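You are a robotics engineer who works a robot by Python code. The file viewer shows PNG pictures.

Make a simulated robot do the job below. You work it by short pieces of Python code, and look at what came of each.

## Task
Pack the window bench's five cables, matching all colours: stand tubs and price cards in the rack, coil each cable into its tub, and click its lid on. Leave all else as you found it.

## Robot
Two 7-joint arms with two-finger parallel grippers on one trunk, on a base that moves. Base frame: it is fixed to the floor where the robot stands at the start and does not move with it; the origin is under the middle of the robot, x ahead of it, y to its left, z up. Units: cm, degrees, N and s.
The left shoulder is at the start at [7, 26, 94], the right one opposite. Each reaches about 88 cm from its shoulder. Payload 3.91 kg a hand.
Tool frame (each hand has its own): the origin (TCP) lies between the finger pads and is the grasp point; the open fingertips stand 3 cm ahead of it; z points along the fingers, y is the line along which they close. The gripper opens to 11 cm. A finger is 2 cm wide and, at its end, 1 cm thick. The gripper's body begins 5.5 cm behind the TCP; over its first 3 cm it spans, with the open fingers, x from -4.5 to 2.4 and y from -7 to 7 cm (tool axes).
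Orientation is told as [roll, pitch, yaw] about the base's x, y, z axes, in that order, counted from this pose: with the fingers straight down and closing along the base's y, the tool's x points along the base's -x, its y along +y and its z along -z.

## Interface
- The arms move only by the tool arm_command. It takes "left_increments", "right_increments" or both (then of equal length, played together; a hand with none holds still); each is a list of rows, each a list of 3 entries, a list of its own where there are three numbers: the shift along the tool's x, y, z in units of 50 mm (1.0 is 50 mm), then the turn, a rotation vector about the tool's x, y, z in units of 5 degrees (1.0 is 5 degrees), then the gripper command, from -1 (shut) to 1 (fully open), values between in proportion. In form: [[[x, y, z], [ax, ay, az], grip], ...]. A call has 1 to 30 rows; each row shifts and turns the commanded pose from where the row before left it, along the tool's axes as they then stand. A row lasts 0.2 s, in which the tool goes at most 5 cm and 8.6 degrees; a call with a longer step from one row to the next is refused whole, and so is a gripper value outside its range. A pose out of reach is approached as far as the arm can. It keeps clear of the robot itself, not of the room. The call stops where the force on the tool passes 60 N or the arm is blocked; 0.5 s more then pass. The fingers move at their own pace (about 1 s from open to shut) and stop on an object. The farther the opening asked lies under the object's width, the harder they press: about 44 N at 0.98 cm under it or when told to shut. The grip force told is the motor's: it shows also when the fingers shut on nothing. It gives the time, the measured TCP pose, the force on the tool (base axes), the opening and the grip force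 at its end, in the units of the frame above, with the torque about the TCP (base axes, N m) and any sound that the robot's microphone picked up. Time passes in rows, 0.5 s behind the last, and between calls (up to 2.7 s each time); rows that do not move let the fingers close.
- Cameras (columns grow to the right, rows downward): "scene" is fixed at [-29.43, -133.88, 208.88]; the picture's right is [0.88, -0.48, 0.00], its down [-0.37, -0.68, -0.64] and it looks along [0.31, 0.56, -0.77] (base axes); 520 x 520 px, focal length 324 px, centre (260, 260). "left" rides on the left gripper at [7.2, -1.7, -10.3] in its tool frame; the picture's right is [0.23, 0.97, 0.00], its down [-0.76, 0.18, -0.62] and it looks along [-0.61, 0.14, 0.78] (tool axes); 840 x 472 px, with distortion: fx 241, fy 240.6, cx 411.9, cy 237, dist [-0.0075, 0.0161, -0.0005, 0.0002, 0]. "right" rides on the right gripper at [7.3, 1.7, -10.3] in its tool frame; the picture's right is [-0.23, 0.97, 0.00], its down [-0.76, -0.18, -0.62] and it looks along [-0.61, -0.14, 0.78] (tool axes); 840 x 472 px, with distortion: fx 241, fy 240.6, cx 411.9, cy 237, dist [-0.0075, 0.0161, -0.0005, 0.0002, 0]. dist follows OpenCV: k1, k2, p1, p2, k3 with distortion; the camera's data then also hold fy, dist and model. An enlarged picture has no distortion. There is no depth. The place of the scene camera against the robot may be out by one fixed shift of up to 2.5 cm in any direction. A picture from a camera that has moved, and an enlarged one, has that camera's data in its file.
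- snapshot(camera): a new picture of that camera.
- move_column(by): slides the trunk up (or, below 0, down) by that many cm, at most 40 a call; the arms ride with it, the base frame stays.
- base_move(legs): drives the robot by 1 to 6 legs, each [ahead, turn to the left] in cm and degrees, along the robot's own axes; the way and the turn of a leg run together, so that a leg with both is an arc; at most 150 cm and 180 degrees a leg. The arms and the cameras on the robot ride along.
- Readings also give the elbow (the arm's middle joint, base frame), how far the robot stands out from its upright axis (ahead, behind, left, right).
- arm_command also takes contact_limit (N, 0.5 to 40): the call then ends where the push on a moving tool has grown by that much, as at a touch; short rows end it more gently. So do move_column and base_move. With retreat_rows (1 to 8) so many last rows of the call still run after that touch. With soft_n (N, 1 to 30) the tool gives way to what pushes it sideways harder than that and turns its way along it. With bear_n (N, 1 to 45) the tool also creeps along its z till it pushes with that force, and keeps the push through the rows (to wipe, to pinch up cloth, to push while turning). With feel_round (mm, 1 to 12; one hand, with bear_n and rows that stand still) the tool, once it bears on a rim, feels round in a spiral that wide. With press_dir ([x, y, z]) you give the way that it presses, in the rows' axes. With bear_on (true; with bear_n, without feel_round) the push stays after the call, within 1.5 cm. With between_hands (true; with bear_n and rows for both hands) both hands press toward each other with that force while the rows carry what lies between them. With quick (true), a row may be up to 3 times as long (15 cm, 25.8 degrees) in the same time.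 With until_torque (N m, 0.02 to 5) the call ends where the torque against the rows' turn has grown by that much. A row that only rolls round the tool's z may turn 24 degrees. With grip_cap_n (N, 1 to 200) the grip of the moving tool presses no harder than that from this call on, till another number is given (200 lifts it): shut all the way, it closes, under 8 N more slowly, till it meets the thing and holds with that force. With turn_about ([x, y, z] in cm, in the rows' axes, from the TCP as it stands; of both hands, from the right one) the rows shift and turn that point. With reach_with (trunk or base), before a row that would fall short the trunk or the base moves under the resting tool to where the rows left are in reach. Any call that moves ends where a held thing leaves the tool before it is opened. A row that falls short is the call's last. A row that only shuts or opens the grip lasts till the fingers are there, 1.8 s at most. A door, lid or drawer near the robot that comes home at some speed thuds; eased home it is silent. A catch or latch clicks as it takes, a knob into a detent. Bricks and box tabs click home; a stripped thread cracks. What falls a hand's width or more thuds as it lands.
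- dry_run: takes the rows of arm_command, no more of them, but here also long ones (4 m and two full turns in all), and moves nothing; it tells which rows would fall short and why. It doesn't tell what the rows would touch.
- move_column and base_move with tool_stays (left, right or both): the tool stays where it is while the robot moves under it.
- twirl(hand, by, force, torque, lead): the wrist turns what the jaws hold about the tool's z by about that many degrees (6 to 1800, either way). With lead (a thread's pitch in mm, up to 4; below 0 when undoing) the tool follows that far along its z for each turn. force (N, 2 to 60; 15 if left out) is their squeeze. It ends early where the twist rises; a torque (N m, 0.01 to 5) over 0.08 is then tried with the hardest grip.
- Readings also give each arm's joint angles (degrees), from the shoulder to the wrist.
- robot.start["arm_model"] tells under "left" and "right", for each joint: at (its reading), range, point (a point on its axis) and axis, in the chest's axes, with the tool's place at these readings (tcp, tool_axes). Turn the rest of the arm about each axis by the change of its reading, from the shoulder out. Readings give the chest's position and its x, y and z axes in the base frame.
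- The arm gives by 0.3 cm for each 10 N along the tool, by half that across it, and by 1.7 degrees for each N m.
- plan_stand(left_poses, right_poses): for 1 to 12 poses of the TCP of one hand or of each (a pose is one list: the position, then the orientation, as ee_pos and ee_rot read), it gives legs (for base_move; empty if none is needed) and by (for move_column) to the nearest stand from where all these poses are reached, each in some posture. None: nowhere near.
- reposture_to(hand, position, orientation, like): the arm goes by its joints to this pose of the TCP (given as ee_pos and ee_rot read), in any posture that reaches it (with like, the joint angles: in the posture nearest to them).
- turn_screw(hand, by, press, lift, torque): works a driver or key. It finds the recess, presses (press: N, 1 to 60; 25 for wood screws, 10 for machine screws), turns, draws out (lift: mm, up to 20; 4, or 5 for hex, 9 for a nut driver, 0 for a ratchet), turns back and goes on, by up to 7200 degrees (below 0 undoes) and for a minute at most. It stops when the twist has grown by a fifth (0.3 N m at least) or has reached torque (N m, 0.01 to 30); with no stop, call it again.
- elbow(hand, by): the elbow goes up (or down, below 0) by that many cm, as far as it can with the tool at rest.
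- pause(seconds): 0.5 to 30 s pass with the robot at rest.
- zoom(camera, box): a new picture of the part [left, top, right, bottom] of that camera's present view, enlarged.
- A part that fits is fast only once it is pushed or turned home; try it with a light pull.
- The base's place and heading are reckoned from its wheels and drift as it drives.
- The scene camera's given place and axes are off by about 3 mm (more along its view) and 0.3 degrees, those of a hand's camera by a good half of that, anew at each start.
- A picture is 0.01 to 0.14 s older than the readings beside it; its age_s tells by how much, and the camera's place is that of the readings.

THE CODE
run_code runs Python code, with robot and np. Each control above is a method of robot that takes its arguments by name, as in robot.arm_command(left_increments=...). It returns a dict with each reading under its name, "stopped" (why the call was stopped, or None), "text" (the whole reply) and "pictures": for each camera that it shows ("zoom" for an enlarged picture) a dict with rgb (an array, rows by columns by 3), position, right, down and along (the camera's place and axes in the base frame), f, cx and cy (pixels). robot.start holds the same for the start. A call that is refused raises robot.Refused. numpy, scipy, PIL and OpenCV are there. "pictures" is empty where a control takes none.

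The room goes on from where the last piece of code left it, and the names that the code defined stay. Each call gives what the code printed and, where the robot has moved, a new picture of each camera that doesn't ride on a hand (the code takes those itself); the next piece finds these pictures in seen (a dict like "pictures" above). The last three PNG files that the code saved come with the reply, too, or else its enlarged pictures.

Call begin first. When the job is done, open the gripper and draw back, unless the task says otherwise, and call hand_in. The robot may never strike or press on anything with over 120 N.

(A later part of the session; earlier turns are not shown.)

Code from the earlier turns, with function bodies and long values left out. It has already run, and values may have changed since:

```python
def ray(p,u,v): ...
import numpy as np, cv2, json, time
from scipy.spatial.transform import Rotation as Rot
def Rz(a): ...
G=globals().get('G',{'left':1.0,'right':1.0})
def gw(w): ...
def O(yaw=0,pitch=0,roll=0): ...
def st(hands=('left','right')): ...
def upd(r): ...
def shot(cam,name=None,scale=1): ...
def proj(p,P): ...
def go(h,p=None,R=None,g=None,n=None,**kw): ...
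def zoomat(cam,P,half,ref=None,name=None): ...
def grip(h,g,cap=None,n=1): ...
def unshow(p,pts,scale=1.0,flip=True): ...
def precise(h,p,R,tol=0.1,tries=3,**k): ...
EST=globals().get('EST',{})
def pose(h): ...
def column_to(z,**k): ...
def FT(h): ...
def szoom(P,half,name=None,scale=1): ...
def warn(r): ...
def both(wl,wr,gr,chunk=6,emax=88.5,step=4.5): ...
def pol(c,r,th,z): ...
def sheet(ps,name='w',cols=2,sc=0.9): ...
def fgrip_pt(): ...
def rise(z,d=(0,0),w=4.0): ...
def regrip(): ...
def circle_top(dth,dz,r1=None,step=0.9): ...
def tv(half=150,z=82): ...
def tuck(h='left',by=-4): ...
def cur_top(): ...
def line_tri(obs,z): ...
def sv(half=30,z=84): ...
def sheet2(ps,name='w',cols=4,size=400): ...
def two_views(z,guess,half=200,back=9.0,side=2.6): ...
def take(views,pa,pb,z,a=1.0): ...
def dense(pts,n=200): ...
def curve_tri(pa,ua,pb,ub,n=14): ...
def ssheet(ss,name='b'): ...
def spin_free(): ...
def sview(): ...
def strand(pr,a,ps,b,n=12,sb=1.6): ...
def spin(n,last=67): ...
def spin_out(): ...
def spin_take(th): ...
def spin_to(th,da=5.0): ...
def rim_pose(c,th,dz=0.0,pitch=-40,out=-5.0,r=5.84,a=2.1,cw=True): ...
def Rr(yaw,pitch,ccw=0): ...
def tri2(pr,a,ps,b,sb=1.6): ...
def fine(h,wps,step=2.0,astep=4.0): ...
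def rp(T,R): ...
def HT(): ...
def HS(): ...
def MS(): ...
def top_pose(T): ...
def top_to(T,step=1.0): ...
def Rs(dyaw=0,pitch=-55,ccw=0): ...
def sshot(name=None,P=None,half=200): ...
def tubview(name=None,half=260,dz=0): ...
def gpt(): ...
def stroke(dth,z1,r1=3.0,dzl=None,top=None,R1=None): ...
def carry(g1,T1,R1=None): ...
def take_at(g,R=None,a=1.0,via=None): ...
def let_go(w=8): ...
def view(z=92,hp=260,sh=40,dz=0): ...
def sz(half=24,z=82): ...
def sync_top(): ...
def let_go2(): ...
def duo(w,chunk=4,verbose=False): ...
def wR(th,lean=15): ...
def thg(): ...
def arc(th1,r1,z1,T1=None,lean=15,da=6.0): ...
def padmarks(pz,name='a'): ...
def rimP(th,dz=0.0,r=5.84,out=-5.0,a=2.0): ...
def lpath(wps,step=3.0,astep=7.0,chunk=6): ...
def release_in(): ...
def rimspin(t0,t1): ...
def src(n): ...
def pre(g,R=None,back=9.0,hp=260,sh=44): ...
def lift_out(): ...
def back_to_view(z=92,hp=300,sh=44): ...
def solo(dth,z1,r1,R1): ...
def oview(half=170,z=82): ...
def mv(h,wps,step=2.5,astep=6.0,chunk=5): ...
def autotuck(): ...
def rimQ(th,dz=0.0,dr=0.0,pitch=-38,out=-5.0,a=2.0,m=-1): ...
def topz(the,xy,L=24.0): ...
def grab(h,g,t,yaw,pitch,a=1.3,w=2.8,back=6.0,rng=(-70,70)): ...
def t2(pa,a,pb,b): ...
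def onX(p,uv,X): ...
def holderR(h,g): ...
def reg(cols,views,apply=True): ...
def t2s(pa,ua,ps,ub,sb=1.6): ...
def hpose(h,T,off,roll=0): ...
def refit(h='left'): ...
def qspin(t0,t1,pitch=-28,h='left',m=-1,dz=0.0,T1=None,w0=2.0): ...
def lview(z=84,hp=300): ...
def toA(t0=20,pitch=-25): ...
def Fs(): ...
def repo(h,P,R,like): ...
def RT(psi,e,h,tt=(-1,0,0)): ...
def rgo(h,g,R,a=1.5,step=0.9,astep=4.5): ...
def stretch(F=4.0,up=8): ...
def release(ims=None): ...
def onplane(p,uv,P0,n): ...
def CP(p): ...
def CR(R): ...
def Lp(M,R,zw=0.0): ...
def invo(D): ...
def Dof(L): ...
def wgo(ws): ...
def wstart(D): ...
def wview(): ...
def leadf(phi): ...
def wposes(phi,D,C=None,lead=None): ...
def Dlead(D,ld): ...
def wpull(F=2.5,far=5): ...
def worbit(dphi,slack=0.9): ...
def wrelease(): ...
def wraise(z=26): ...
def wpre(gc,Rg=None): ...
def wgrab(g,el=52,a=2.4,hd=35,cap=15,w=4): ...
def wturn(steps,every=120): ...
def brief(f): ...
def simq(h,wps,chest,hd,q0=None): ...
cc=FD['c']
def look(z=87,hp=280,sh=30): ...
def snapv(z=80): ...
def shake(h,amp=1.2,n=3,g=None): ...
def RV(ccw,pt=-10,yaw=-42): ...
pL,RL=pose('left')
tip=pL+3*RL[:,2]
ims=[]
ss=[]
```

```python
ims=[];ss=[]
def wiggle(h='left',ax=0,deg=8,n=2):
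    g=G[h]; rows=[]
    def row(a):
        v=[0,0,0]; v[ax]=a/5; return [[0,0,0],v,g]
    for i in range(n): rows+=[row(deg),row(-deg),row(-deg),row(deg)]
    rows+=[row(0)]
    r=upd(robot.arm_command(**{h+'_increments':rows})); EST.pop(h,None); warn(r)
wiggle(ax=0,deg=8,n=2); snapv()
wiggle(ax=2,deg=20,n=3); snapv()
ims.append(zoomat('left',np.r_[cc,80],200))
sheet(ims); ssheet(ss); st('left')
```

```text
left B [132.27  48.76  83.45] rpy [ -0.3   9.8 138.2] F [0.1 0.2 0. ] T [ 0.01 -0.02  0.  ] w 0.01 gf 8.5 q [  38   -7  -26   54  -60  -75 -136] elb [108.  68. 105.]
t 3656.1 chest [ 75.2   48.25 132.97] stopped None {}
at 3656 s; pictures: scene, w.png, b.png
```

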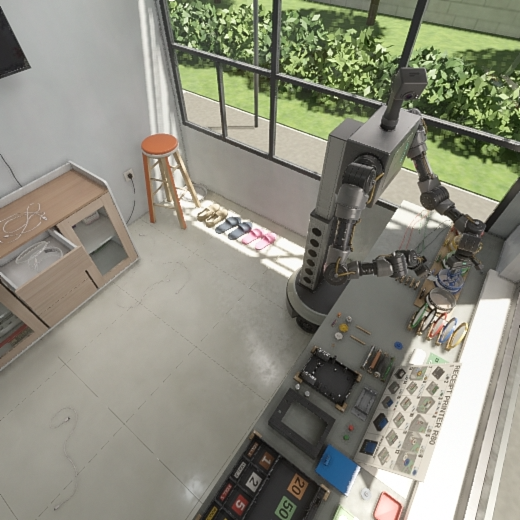

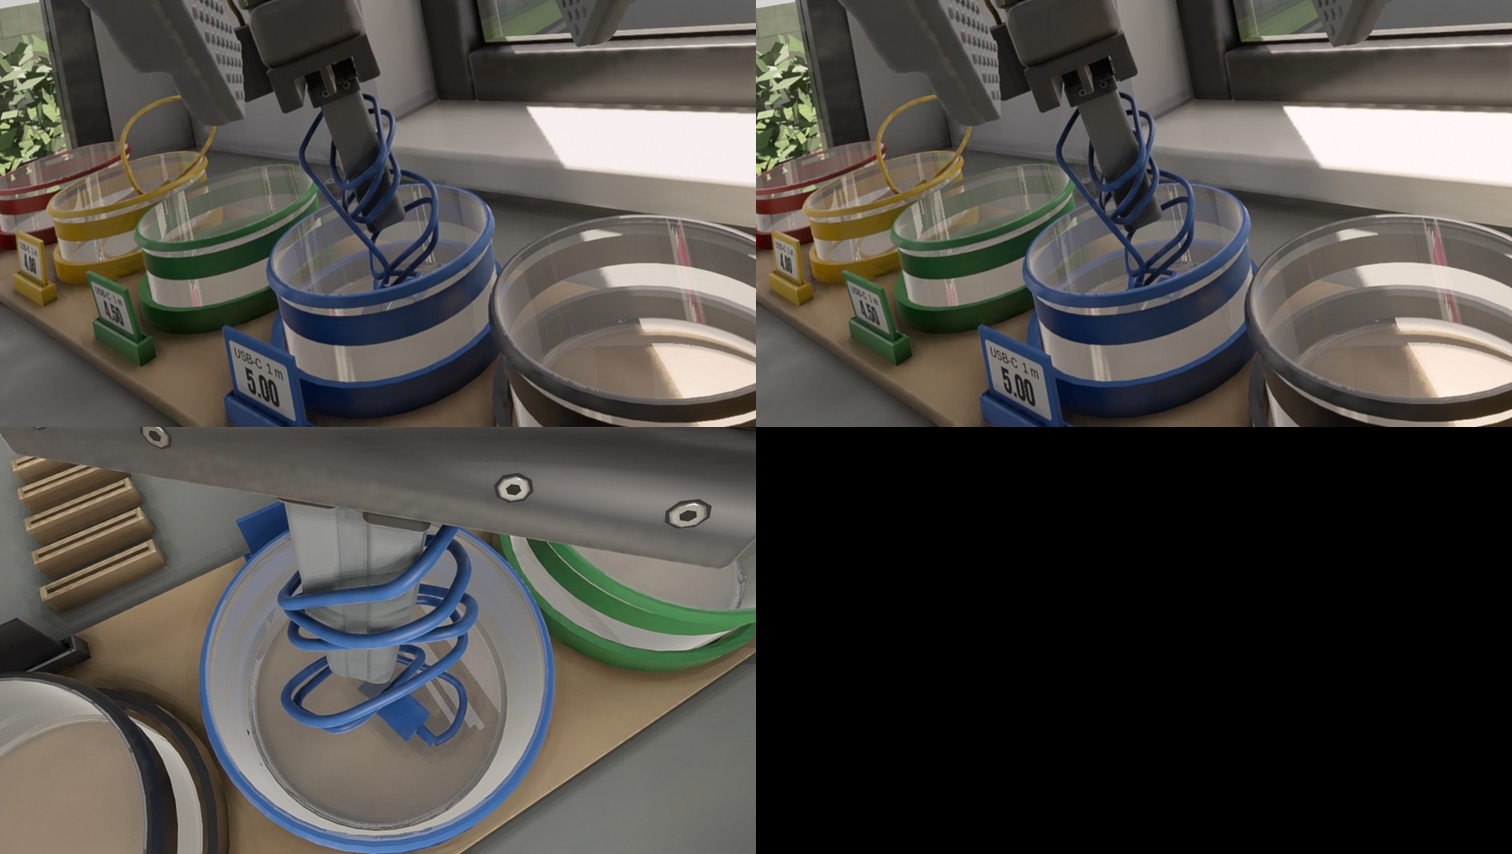

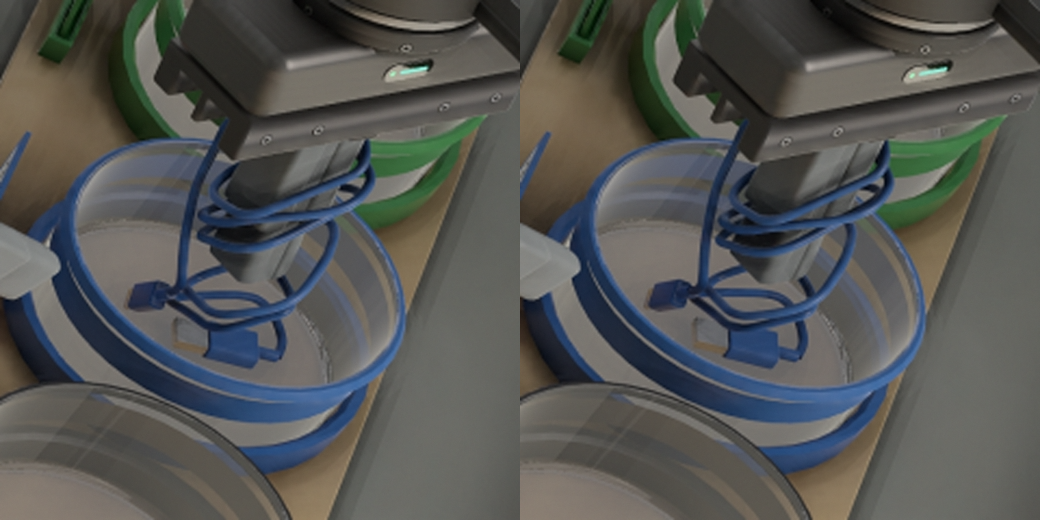

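```python
ims=[];ss=[]
def Rx_(a): return Rot.from_euler('x',a,degrees=True).as_matrix()
column_to(128,tool_stays='both')
Rt=RV(-180,-8)@Rx_(-24)
M=np.array([132.3,48.7,84.5])
mv('left',[(M+2*Rt[:,2],Rt)],step=0.8,astep=4,chunk=10); snapv()
wiggle(ax=1,deg=7,n=2); snapv()
ims.append(zoomat('left',np.r_[cc,80],200))
sheet(ims); ssheet(ss); st('left')
```

```text
left B [132.03  48.01  82.74] rpy [ 24.3   8.  138.1] F [-0.4  0.2  0.8] T [ 0.   -0.06  0.01] w 0.01 gf 8.8 q [  48  -12    8   30  -76  -79 -143] elb [112.  67. 106.]
t 3661.8 chest [ 75.19  48.15 127.98] stopped None {}
at 3662 s; pictures: scene, w.png, b.png
```

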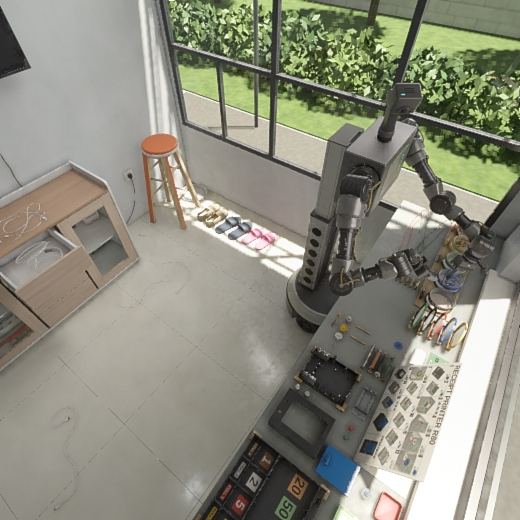

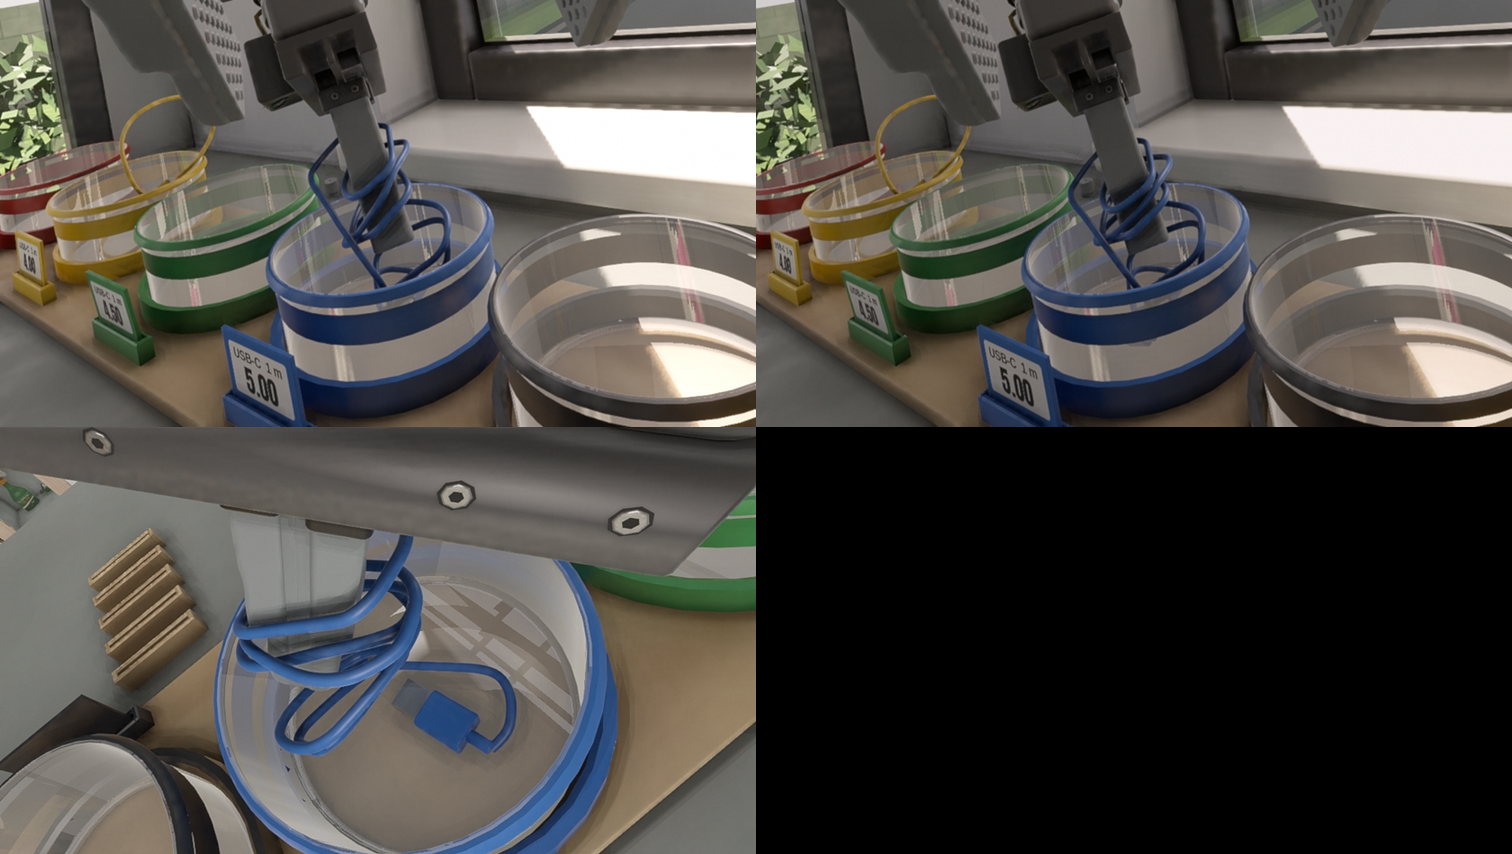

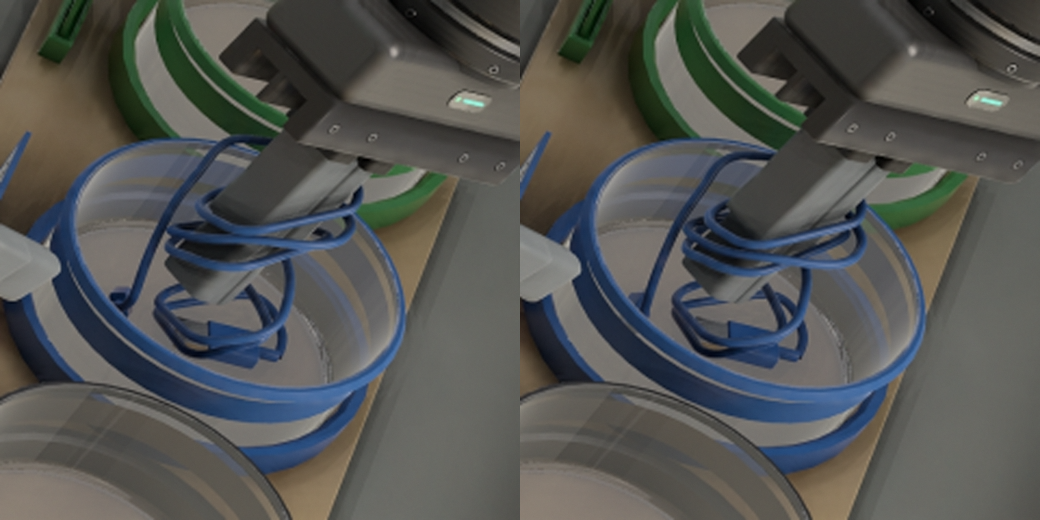

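```python
ims=[];ss=[]
Rt=RV(-180,-8)@Rx_(-4)
mv('left',[([132.3,48.7,83.5],Rt)],step=0.8,astep=4,chunk=10); snapv()
mv('left',[([132.3,48.7,86],Rt)],step=0.5,astep=4,chunk=10); snapv()
ims.append(zoomat('left',np.r_[cc,80],200))
sheet(ims); ssheet(ss); st('left')
```

```text
Traceback (most recent call last):
  File "code450", line 4, in <module>
    mv('left',[([132.3,48.7,86],Rt)],step=0.5,astep=4,chunk=10); snapv()
    ~~^^^^^^^^^^^^^^^^^^^^^^^^^^^^^^^^^^^^^^^^^^^^^^^^^^^^^^^^^
Short: left: left hand would fall short: row 5, 6 (row 5: the arm would meet the robot's body; short by 0.4 cm and 0.0 degrees; another posture of the arm reaches the last pose; with reach_with the robot looks for a place from which the rows are in reach)
at 3663 s; pictures: scene, 6072_zoom.png, 6073_zoom.png
```

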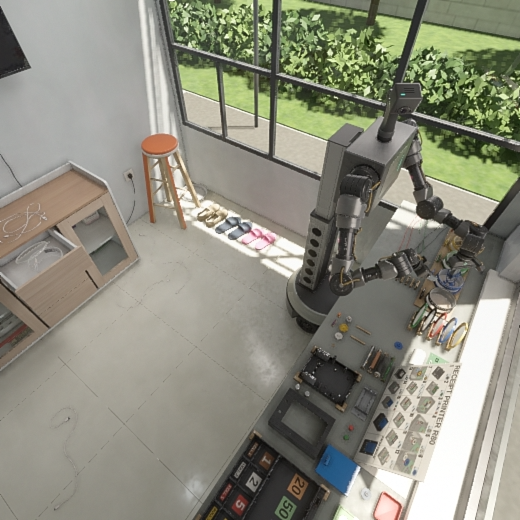

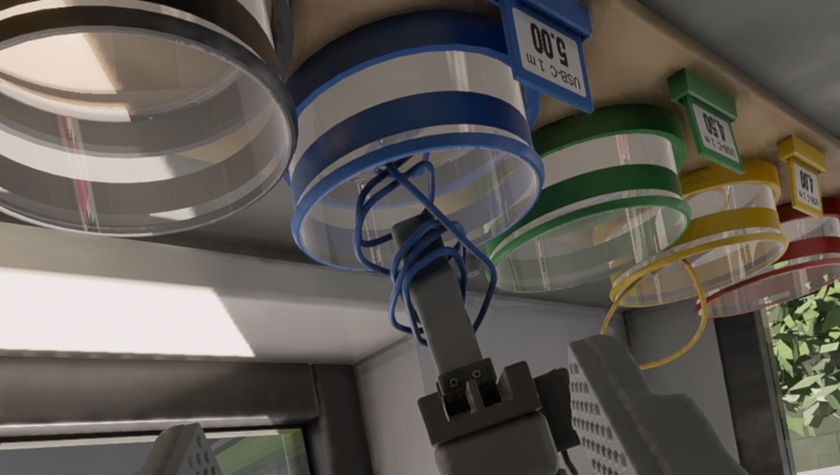

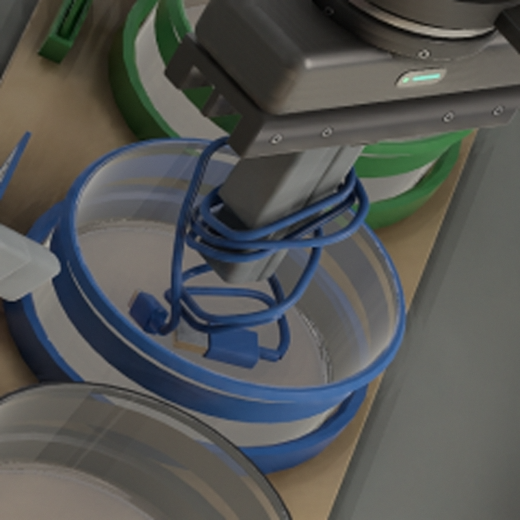

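```python
ims=[];ss=[]
for zc in (130,132,135):
    column_to(zc,tool_stays='right'); snapv()
ims.append(zoomat('left',np.r_[cc,79],200))
sheet(ims); ssheet(ss); st('left')
```

```text
left B [132.15  48.75  90.47] rpy [  4.1   8.1 137.9] F [-0.  -0.3  0.8] T [ 0.03  0.01 -0.01] w 0.01 gf 9.1 q [  39  -15   -3   55  -75  -92 -136] elb [108.  65. 109.]
t 3667.0 chest [ 75.24  48.25 135.15] stopped None {}
at 3667 s; pictures: scene, w.png, b.png
```

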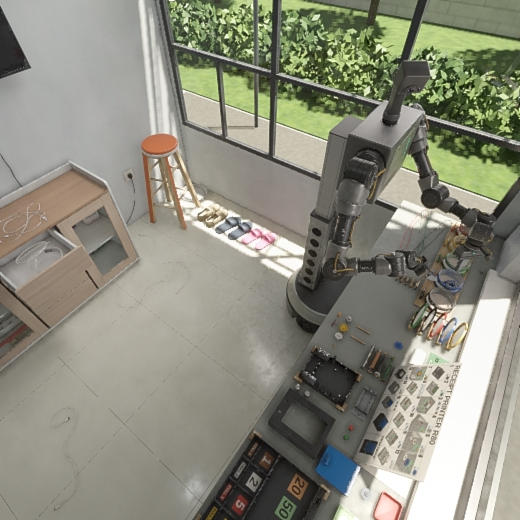

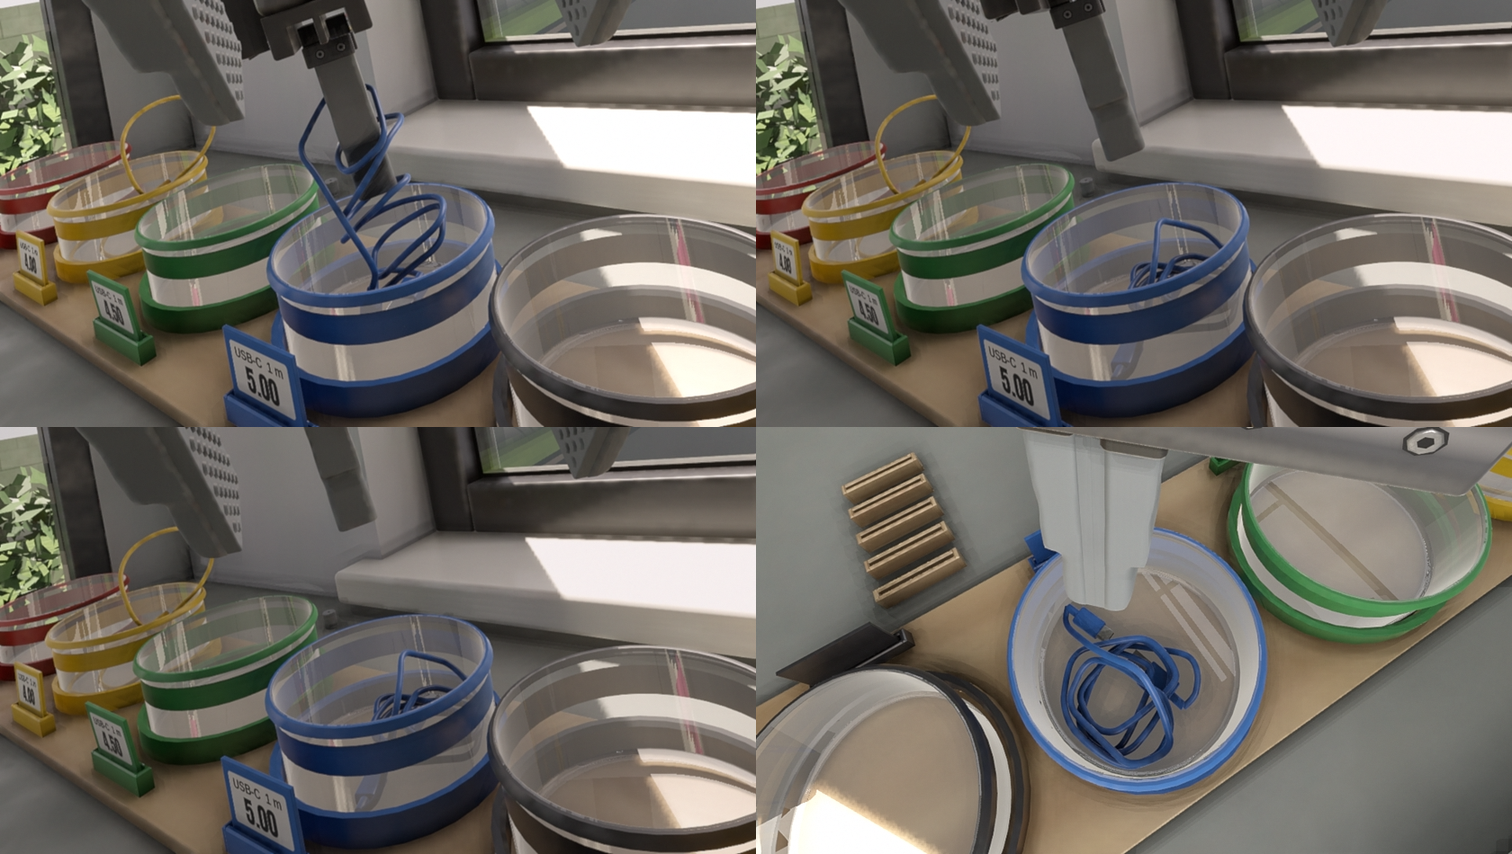

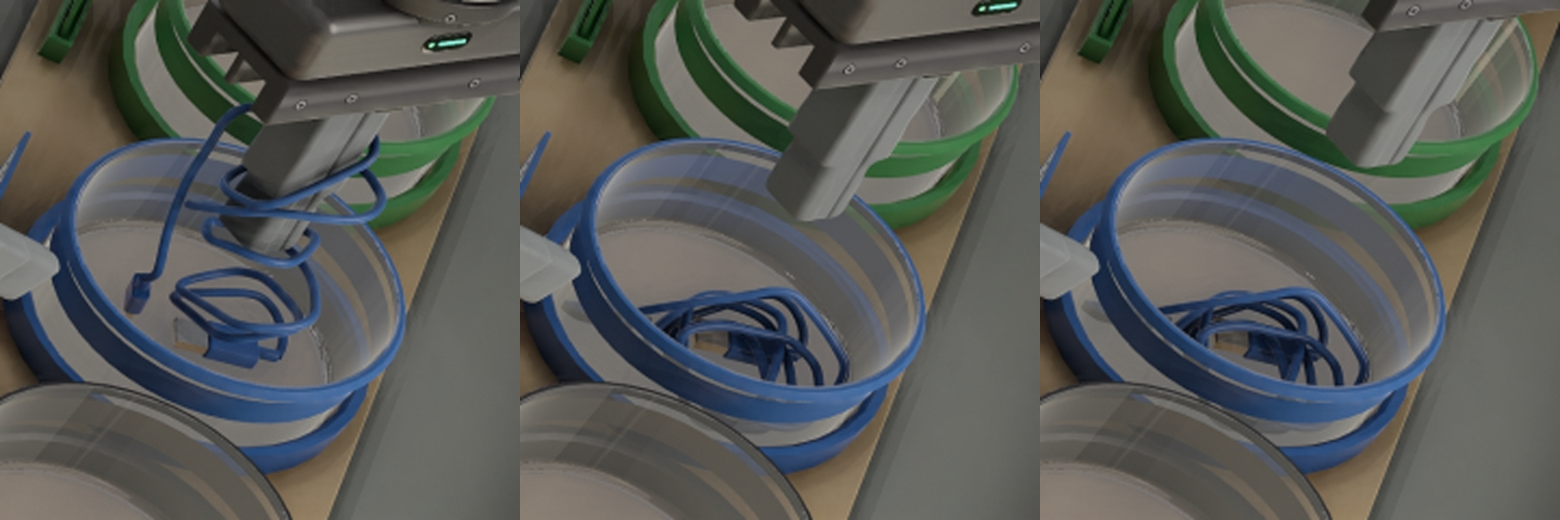

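```python
column_to(142,tool_stays='right')
mv('left',[([128,54,100],RV(-180,-35)),([124,58,102],RV(-180,-50,-35))]+[([124,58,102],RV(k,-50,-35)) for k in (-120,-60,0)],step=2.5,astep=7,chunk=8)
grip('left',gw(8))
mv('right',[([122,26,100],O(45,-35)),([130,20,102],O(60,-12),gw(6)),([134,18.6,100],O(90,0))],step=2.5,astep=7,chunk=8)
st()
p=shot('right','a'); s=szoom([137,18,90],50,'b',1.6)
```

```text
Traceback (most recent call last):
  File "code452", line 2, in <module>
    mv('left',[([128,54,100],RV(-180,-35)),([124,58,102],RV(-180,-50,-35))]+[([124,58,102],RV(k,-50,-35)) for k in (-120,-60,0)],step=2.5,astep=7,chunk=8)
    ~~^^^^^^^^^^^^^^^^^^^^^^^^^^^^^^^^^^^^^^^^^^^^^^^^^^^^^^^^^^^^^^^^^^^^^^^^^^^^^^^^^^^^^^^^^^^^^^^^^^^^^^^^^^^^^^^^^^^^^^^^^^^^^^^^^^^^^^^^^^^^^^^^^^^^
Short: left: left hand would fall short: row 1, 2, 3, 4, 5, 6, 7 (row 1: the arm would meet the robot's body; short by 0.9 cm and 3.0 degrees; another posture of the arm reaches the last pose; with reach_with the robot looks for a place from which the rows are in reach)
at 3669 s; pictures: scene
```

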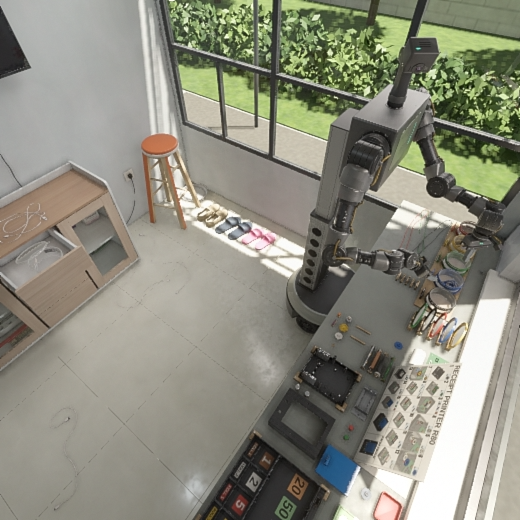

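```python
repo('left',[120,58,102],O(-25,-55),[0,5,-35,115,15,-55,-15])
grip('left',gw(8))
mv('right',[([122,26,100],O(45,-35)),([130,20,102],O(60,-12),gw(6)),([134,18.6,100],O(90,0))],step=2.5,astep=7,chunk=8)
st()
p=shot('right','a'); s=szoom([137,18,90],50,'b',1.6)
```

```text
left B [119.98  57.92 102.03] rpy [ -0.1 -55.1 -24.9] F [ 0.8 -0.3  0.9] T [-0.04  0.03 -0.02] w 0.01 gf 8.4 q [ -9   8 -24 123  -3 -56   5] elb [ 79.  78. 104.]
t 3671.8 chest [ 75.14  48.13 142.03] stopped None {}
left B [120.01  57.95 102.02] rpy [ -0.  -55.1 -24.9] F [0.8 0.6 0.1] T [-0.01 -0.   -0.02] w 8.03 gf 0.0 q [ -9   8 -24 124  -2 -57   6] elb [ 79.  79. 104.]
right B [134.03  18.56 100.03] rpy [-0.1 -0.  90. ] F [-0.2  0.5  0.7] T [ 0.01  0.   -0.02] w 6.02 gf 0.1 q [ 75  30 -92  67 -76  -9  37] elb [115.   6. 133.]
t 3677.0 chest [ 75.18  48.19 141.93] stopped None {}
at 3677 s; pictures: scene, a.png, b.png
```

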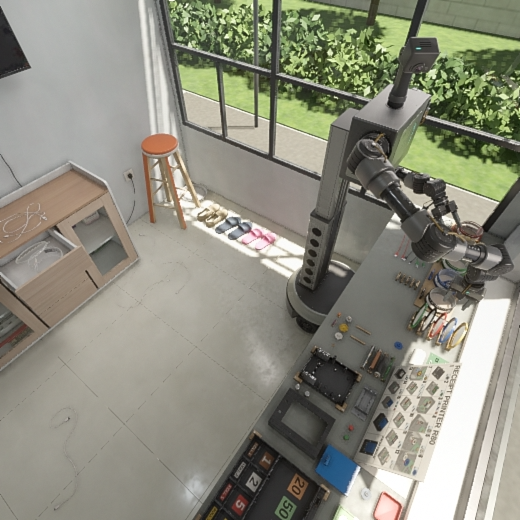

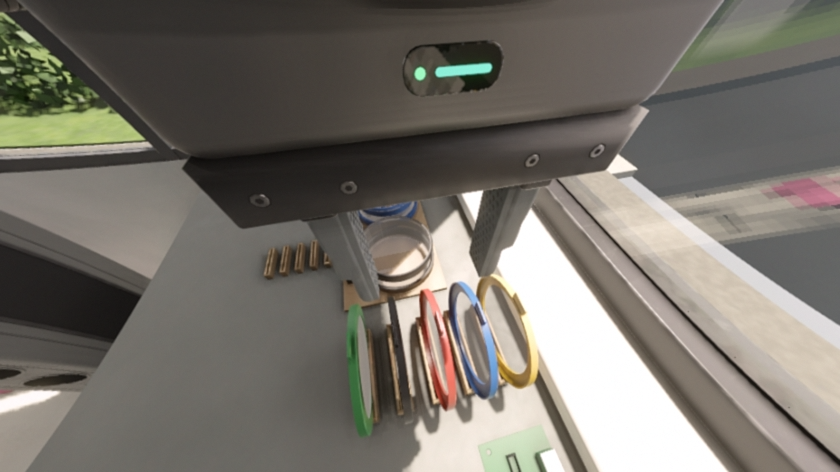

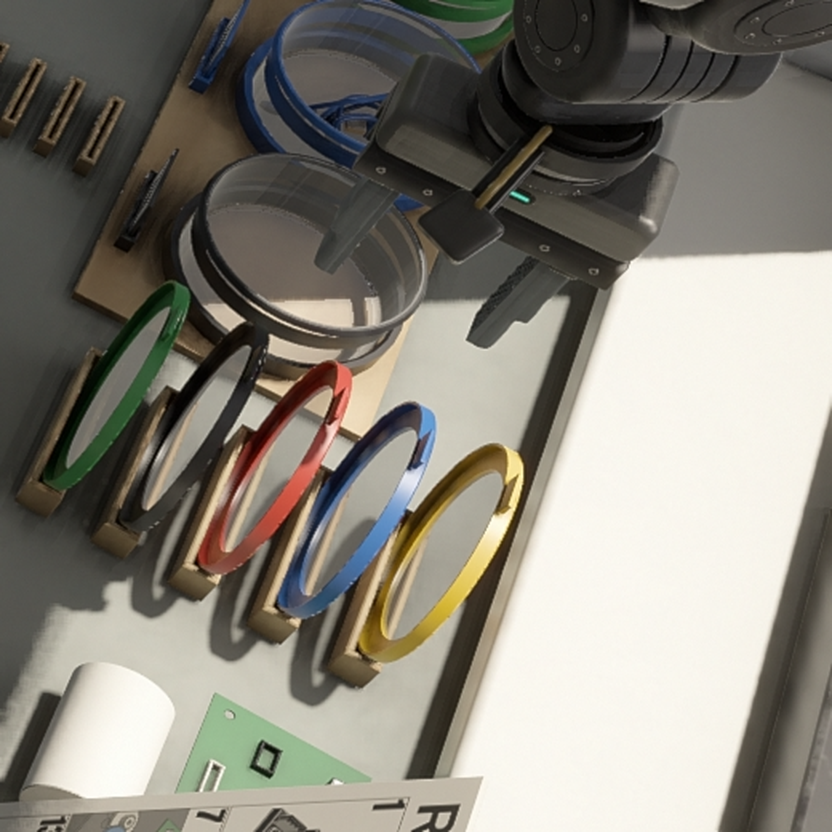

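```python
mv('right',[([135,18.6,95],O(90,0))],step=2.5,astep=7,chunk=8)
v1=zoomat('right',[139.2,18.6,87],70)
mv('right',[([140.9,18.6,95],O(90,0))],step=2.5,astep=7,chunk=8)
v2=zoomat('right',[139.2,18.6,87],70)
sheet([v1,v2],sc=1.0); st('right')
for v in (v1,v2): print(v['position'],[np.round(proj(v,P),0) for P in ([139.2,18.6,88],[139.2,17.5,88],[139.2,19.7,88])])
```

```text
right B [140.95  18.6   94.99] rpy [-0.1 -0.  90. ] F [ 0.1  0.  -0.2] T [-0.   -0.01  0.02] w 6.02 gf 0.2 q [  74    6 -122   19  -61   25   24] elb [118.  21. 130.]
t 3680.0 chest [ 75.2   48.23 141.86] stopped None {}
[133.33  11.17 105.39] [array([[409., 272.]]), array([[378., 194.]]), array([[438., 345.]])]
[139.39  11.25 105.22] [array([[432., 270.]]), array([[417., 183.]]), array([[446., 350.]])]
at 3680 s; pictures: scene, w.png
```

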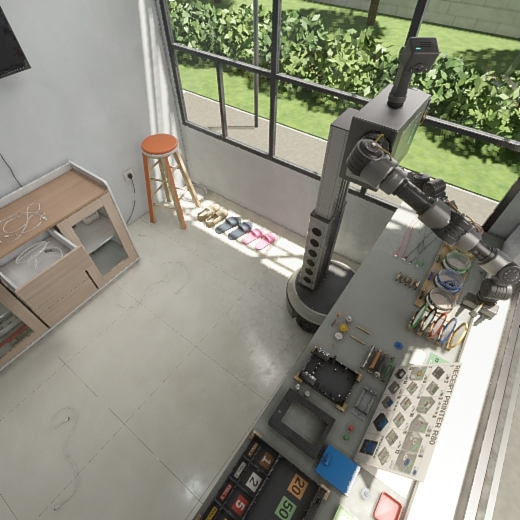

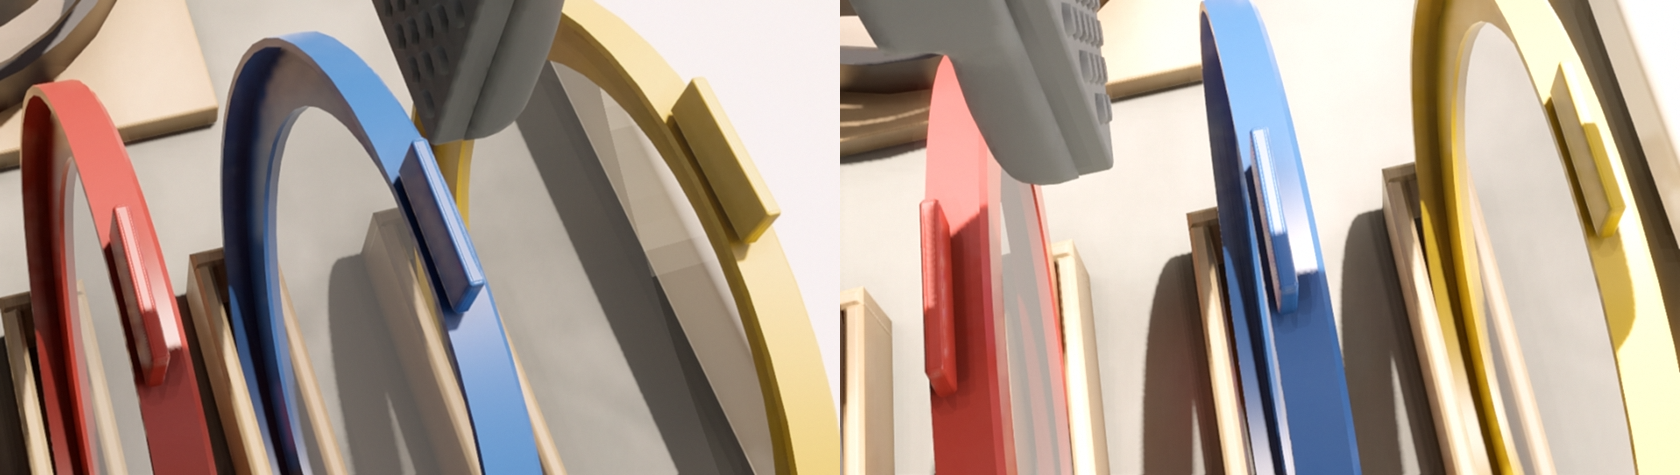

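```python
def tri2(pa,ua,pb,ub):
    a=unshow(pa,[ua])[0]; b=unshow(pb,[ub])[0]
    o1,d1=ray(pa,*a); o2,d2=ray(pb,*b)
    A=np.array([d1,-d2]).T; t=np.linalg.lstsq(A,o2-o1,rcond=None)[0]
    P1=o1+t[0]*d1; P2=o2+t[1]*d2
    return (P1+P2)/2,np.linalg.norm(P1-P2)
try:
    print(tri2(v1,(418,141),v2,(420,130)),tri2(v1,(477,285),v2,(449,288)))
    print('tab root',tri2(v1,(459,311),v2,(446,312)))
    print('red',tri2(v1,(122,208),v2,(90,200)),tri2(v1,(160,367),v2,(100,378)))
    print('yellow',tri2(v1,(697,78),v2,(724,62)),tri2(v1,(775,213),v2,(780,213)))
except Exception as e: print(e)
print(src('fit3')); print(src('ray')); print(src('unshow'))
```

```text
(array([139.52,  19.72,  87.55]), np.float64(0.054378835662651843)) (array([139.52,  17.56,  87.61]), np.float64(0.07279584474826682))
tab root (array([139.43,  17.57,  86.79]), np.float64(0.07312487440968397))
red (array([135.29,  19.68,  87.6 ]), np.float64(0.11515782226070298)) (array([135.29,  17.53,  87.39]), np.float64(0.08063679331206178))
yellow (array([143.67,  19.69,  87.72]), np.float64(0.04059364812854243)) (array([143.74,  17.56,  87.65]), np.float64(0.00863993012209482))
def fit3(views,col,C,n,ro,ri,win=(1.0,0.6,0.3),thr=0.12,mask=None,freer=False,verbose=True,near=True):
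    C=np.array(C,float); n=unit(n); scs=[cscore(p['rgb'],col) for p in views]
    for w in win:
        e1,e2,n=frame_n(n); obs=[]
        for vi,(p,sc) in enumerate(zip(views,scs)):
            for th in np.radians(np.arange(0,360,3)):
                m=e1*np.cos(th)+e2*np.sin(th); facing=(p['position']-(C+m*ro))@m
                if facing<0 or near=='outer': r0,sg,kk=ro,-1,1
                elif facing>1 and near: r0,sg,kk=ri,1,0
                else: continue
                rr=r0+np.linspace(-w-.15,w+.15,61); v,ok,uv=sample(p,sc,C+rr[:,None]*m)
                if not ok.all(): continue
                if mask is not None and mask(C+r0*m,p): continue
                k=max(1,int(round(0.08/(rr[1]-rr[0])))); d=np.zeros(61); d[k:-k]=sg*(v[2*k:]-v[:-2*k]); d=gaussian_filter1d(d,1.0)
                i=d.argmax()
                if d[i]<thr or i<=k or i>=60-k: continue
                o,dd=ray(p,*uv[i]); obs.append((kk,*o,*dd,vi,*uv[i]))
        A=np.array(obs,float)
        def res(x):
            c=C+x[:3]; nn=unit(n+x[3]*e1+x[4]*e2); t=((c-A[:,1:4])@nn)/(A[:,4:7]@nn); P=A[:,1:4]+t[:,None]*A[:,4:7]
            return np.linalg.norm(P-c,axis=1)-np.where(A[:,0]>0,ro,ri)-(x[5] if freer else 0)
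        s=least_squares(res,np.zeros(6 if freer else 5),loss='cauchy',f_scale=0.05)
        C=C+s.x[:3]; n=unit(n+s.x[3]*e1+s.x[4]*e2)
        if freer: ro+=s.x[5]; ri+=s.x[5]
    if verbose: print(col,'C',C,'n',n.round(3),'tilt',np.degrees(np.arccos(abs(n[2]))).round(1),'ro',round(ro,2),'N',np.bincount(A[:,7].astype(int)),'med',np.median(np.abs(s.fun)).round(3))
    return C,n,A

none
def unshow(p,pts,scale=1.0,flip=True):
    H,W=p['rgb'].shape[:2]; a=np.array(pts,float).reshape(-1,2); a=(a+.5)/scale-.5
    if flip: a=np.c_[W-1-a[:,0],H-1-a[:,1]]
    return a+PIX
at 3680 s; pictures: none, as the robot has not moved
```

```python
RT0=O(90,0)
grip('right',gw(0.9),n=1)
mv('right',[([139.52,18.64,92.5],RT0)],step=2,astep=7,chunk=8)
precise('right',[139.52,18.64,91.0],RT0,tol=0.05)
a1=zoomat('right',[139.5,18.6,87.5],50); s1=szoom([139.5,18.6,87.5],14)
sheet([a1],sc=1.0); ssheet([s1]); st('right')
```

```text
right B [139.49  18.64  90.98] rpy [-0. -0. 90.] F [ 0.3 -0.  -0.2] T [-0.01 -0.03  0.  ] w 0.81 gf 0.0 q [  70    6 -125   18  -56   26   26] elb [117.  21. 127.]
t 3685.4 chest [ 75.18  48.18 141.94] stopped None {}
at 3685 s; pictures: scene, w.png, b.png
```

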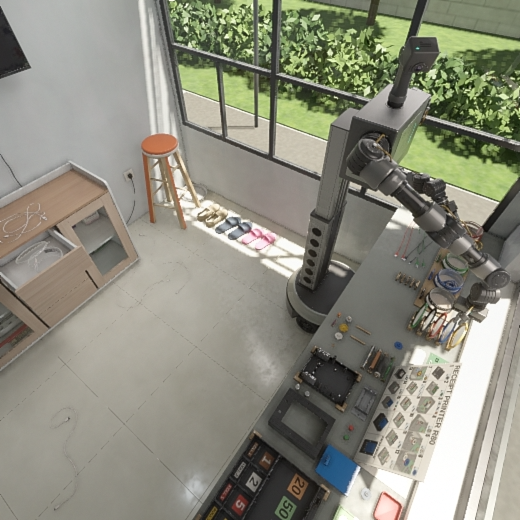

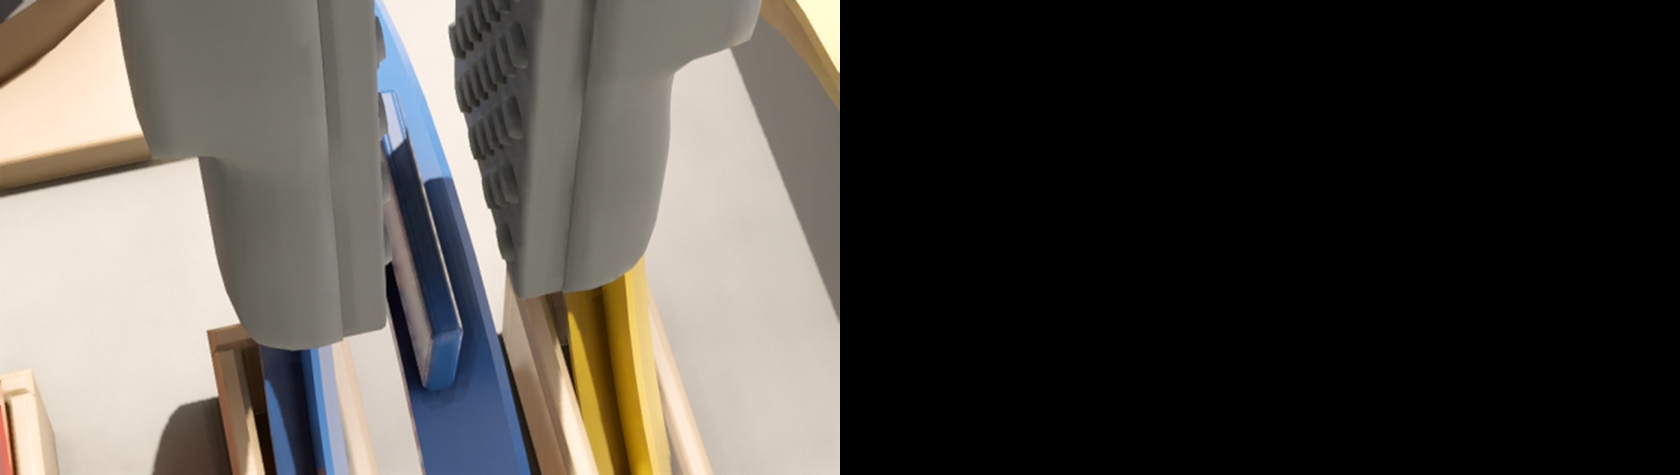

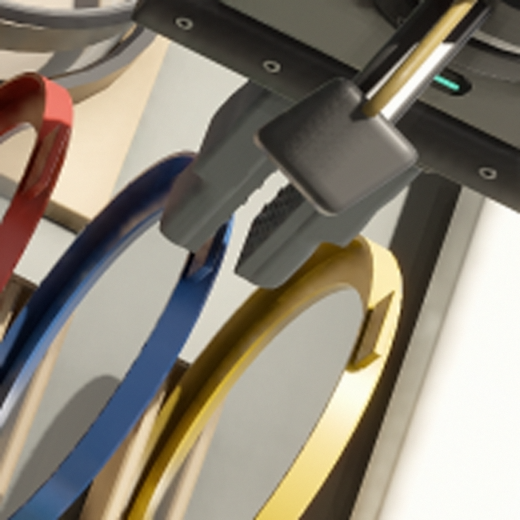

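```python
r=go('right',[139.54,18.64,89.5],RT0,step=0.12,contact_limit=1.5,quiet=True,check=False)
print(r['stopped']); EST.pop('right',None); st('right')
p0=pose('right')[0]
go('right',[139.52,18.64,p0[2]+0.08],RT0,quiet=True)
a0=zoomat('right',[139.5,18.6,87.2],50)
grip('right',-1,cap=200,n=3); st('right')
a1=zoomat('right',[139.5,18.6,87.2],50); s1=szoom([139.5,18.6,85],20)
sheet([a0,a1],sc=1.0); ssheet([s1])
```

```text
stopped in row 11 (right hand): the force on the tool changed by as much as was asked; the commanded pose now lies on the row's line, as far along as the tool got
right B [139.51  18.64  89.82] rpy [-0.1 -0.1 89.9] F [ 0.4 -0.5 -0.1] T [-0.   -0.01 -0.03] w 0.81 gf 0.0 q [  69    4 -132   16  -52   31   31] elb [116.  22. 126.]
t 3688.2 chest [ 75.19  48.18 141.93] stopped stopped in row 11 (right hand): the force on the tool changed by as much as was asked; the commanded pose now lies on the row's line, as far along as the tool got {}
right B [139.47  18.59  89.98] rpy [ 0.2  0.  90. ] F [-1.8 -0.4  1.8] T [0.04 0.25 0.03] w 0.12 gf 44.0 q [  69    4 -134   16  -52   33   32] elb [116.  22. 126.]
t 3689.5 chest [ 75.31  48.25 141.97] stopped None {}
at 3690 s; pictures: scene, w.png, b.png
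```

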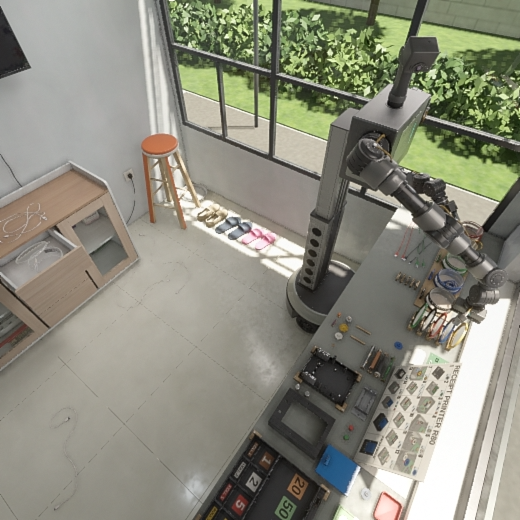

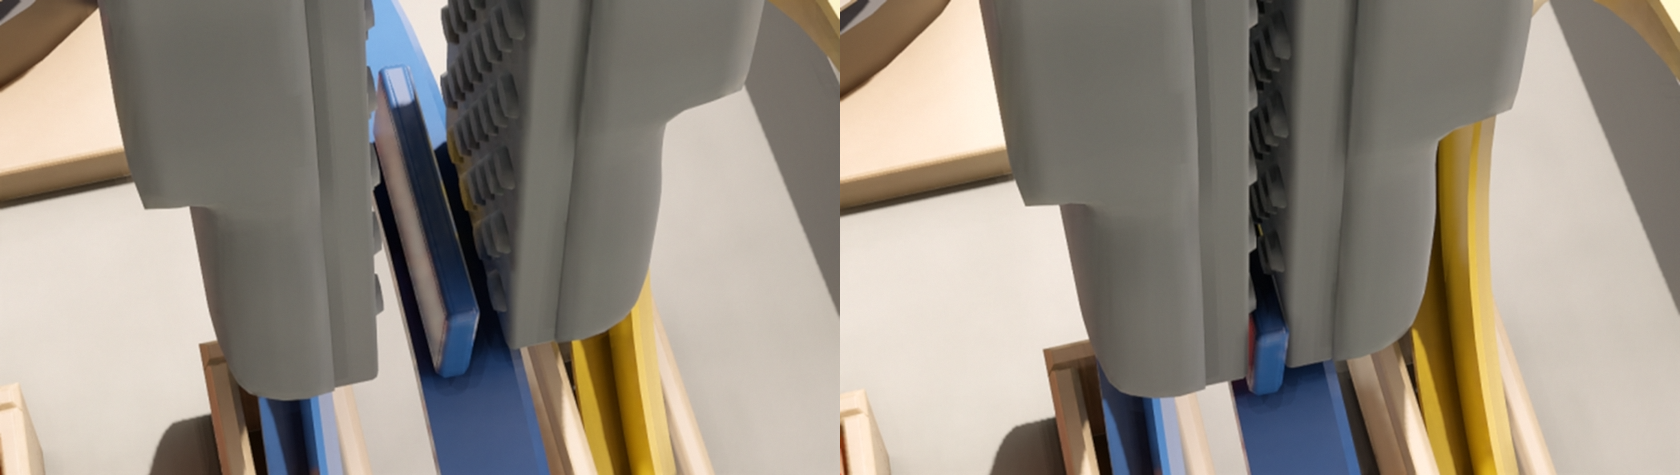

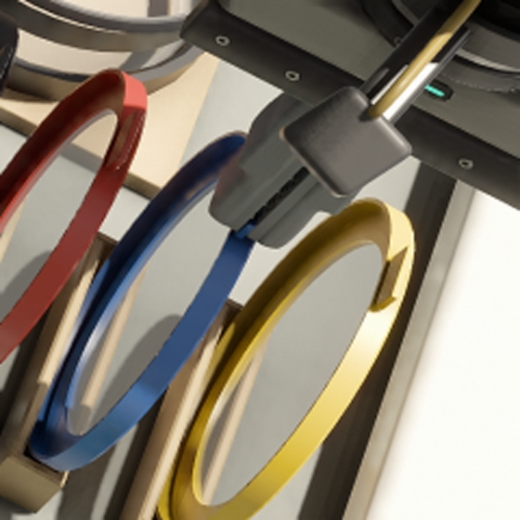

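```python
for i in range(4):
    upd(robot.pause(seconds=0.5)); F,T=FT('right'); print(F,T)
    if abs(T[1])<0.05: break
    p0=pose('right')[0]; go('right',p0+[-0.13*np.sign(T[1]),0,0.03],RT0,quiet=True)
p0=pose('right')[0]
go('right',p0+[0,0,3],RT0,step=0.4,quiet=True); st('right')
s1=szoom([139.5,18.6,82],26,'b',1.3)
```

```text
[-1.65  0.05  2.  ] [0.01 0.3  0.04]
[-2.64  0.55 -0.5 ] [-0.07  0.27  0.09]
[-2.11 -0.61  0.3 ] [-0.04  0.25  0.09]
[-1.38  0.37  0.6 ] [0.05 0.23 0.1 ]
right B [138.95  18.56  93.14] rpy [-0.2  0.1 90. ] F [ 1.  -0.2  0.7] T [ 0.01  0.04 -0.05] w 0.09 gf 43.8 q [  74   14 -115   35  -60   12   28] elb [117.  16. 130.]
t 3696.8 chest [ 75.11  48.26 141.87] stopped None {}
at 3697 s; pictures: scene, b.png
```

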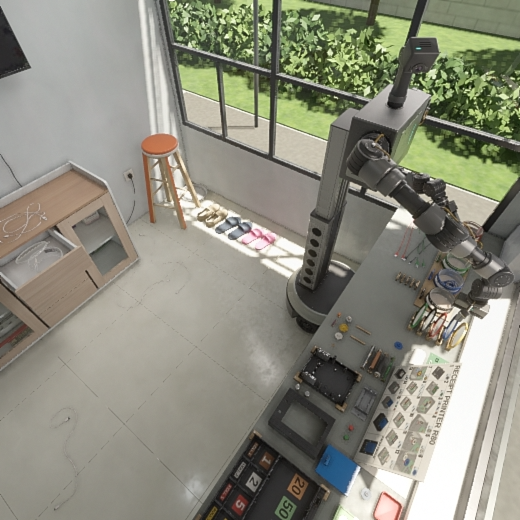

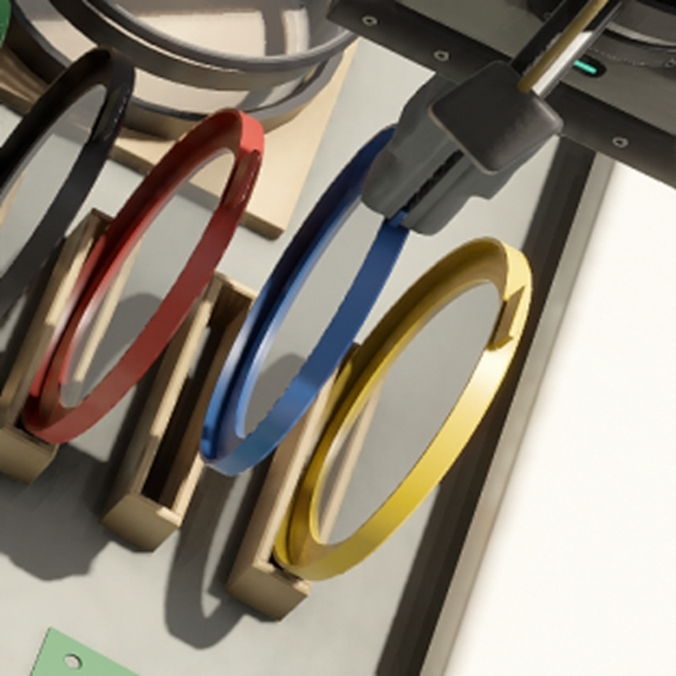

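```python
mv('right',[([138.7,18.6,106],RT0),([128,22,106],Rr(10,-25,90)),([122,32,101],Rr(25,-60,90))],step=2,astep=6,chunk=8)
RP=Rr(32,-78,90)
LC=np.array([0,0,9.35])   # lid centre in the tool frame (first guess)
mv('right',[(np.r_[cc,88]-RP@LC,RP)],step=2,astep=6,chunk=8)
st()
vl=zoomat('left',np.r_[cc,85],200); vr=zoomat('right',np.r_[cc,85],200); s1=szoom(np.r_[cc,85],28,'b',1.4)
sheet([vl,vr])
```

```text
left B [120.01  57.95 102.02] rpy [ -0.  -55.1 -24.9] F [ 0.4  0.4 -1.2] T [ 0.   -0.01  0.01] w 8.03 gf 0.0 q [ -9   8 -25 123  -2 -57   6] elb [ 79.  79. 104.]
right B [124.7   44.08  89.93] rpy [-78.   -0.  121.9] F [-0.5  0.9 -0.6] T [ 0.01 -0.02  0.01] w 0.09 gf 44.2 q [  32   19 -107   76   53  -16  -41] elb [100.  13. 110.]
t 3705.8 chest [ 75.34  48.26 141.92] stopped None {}
at 3706 s; pictures: scene, b.png, w.png
```

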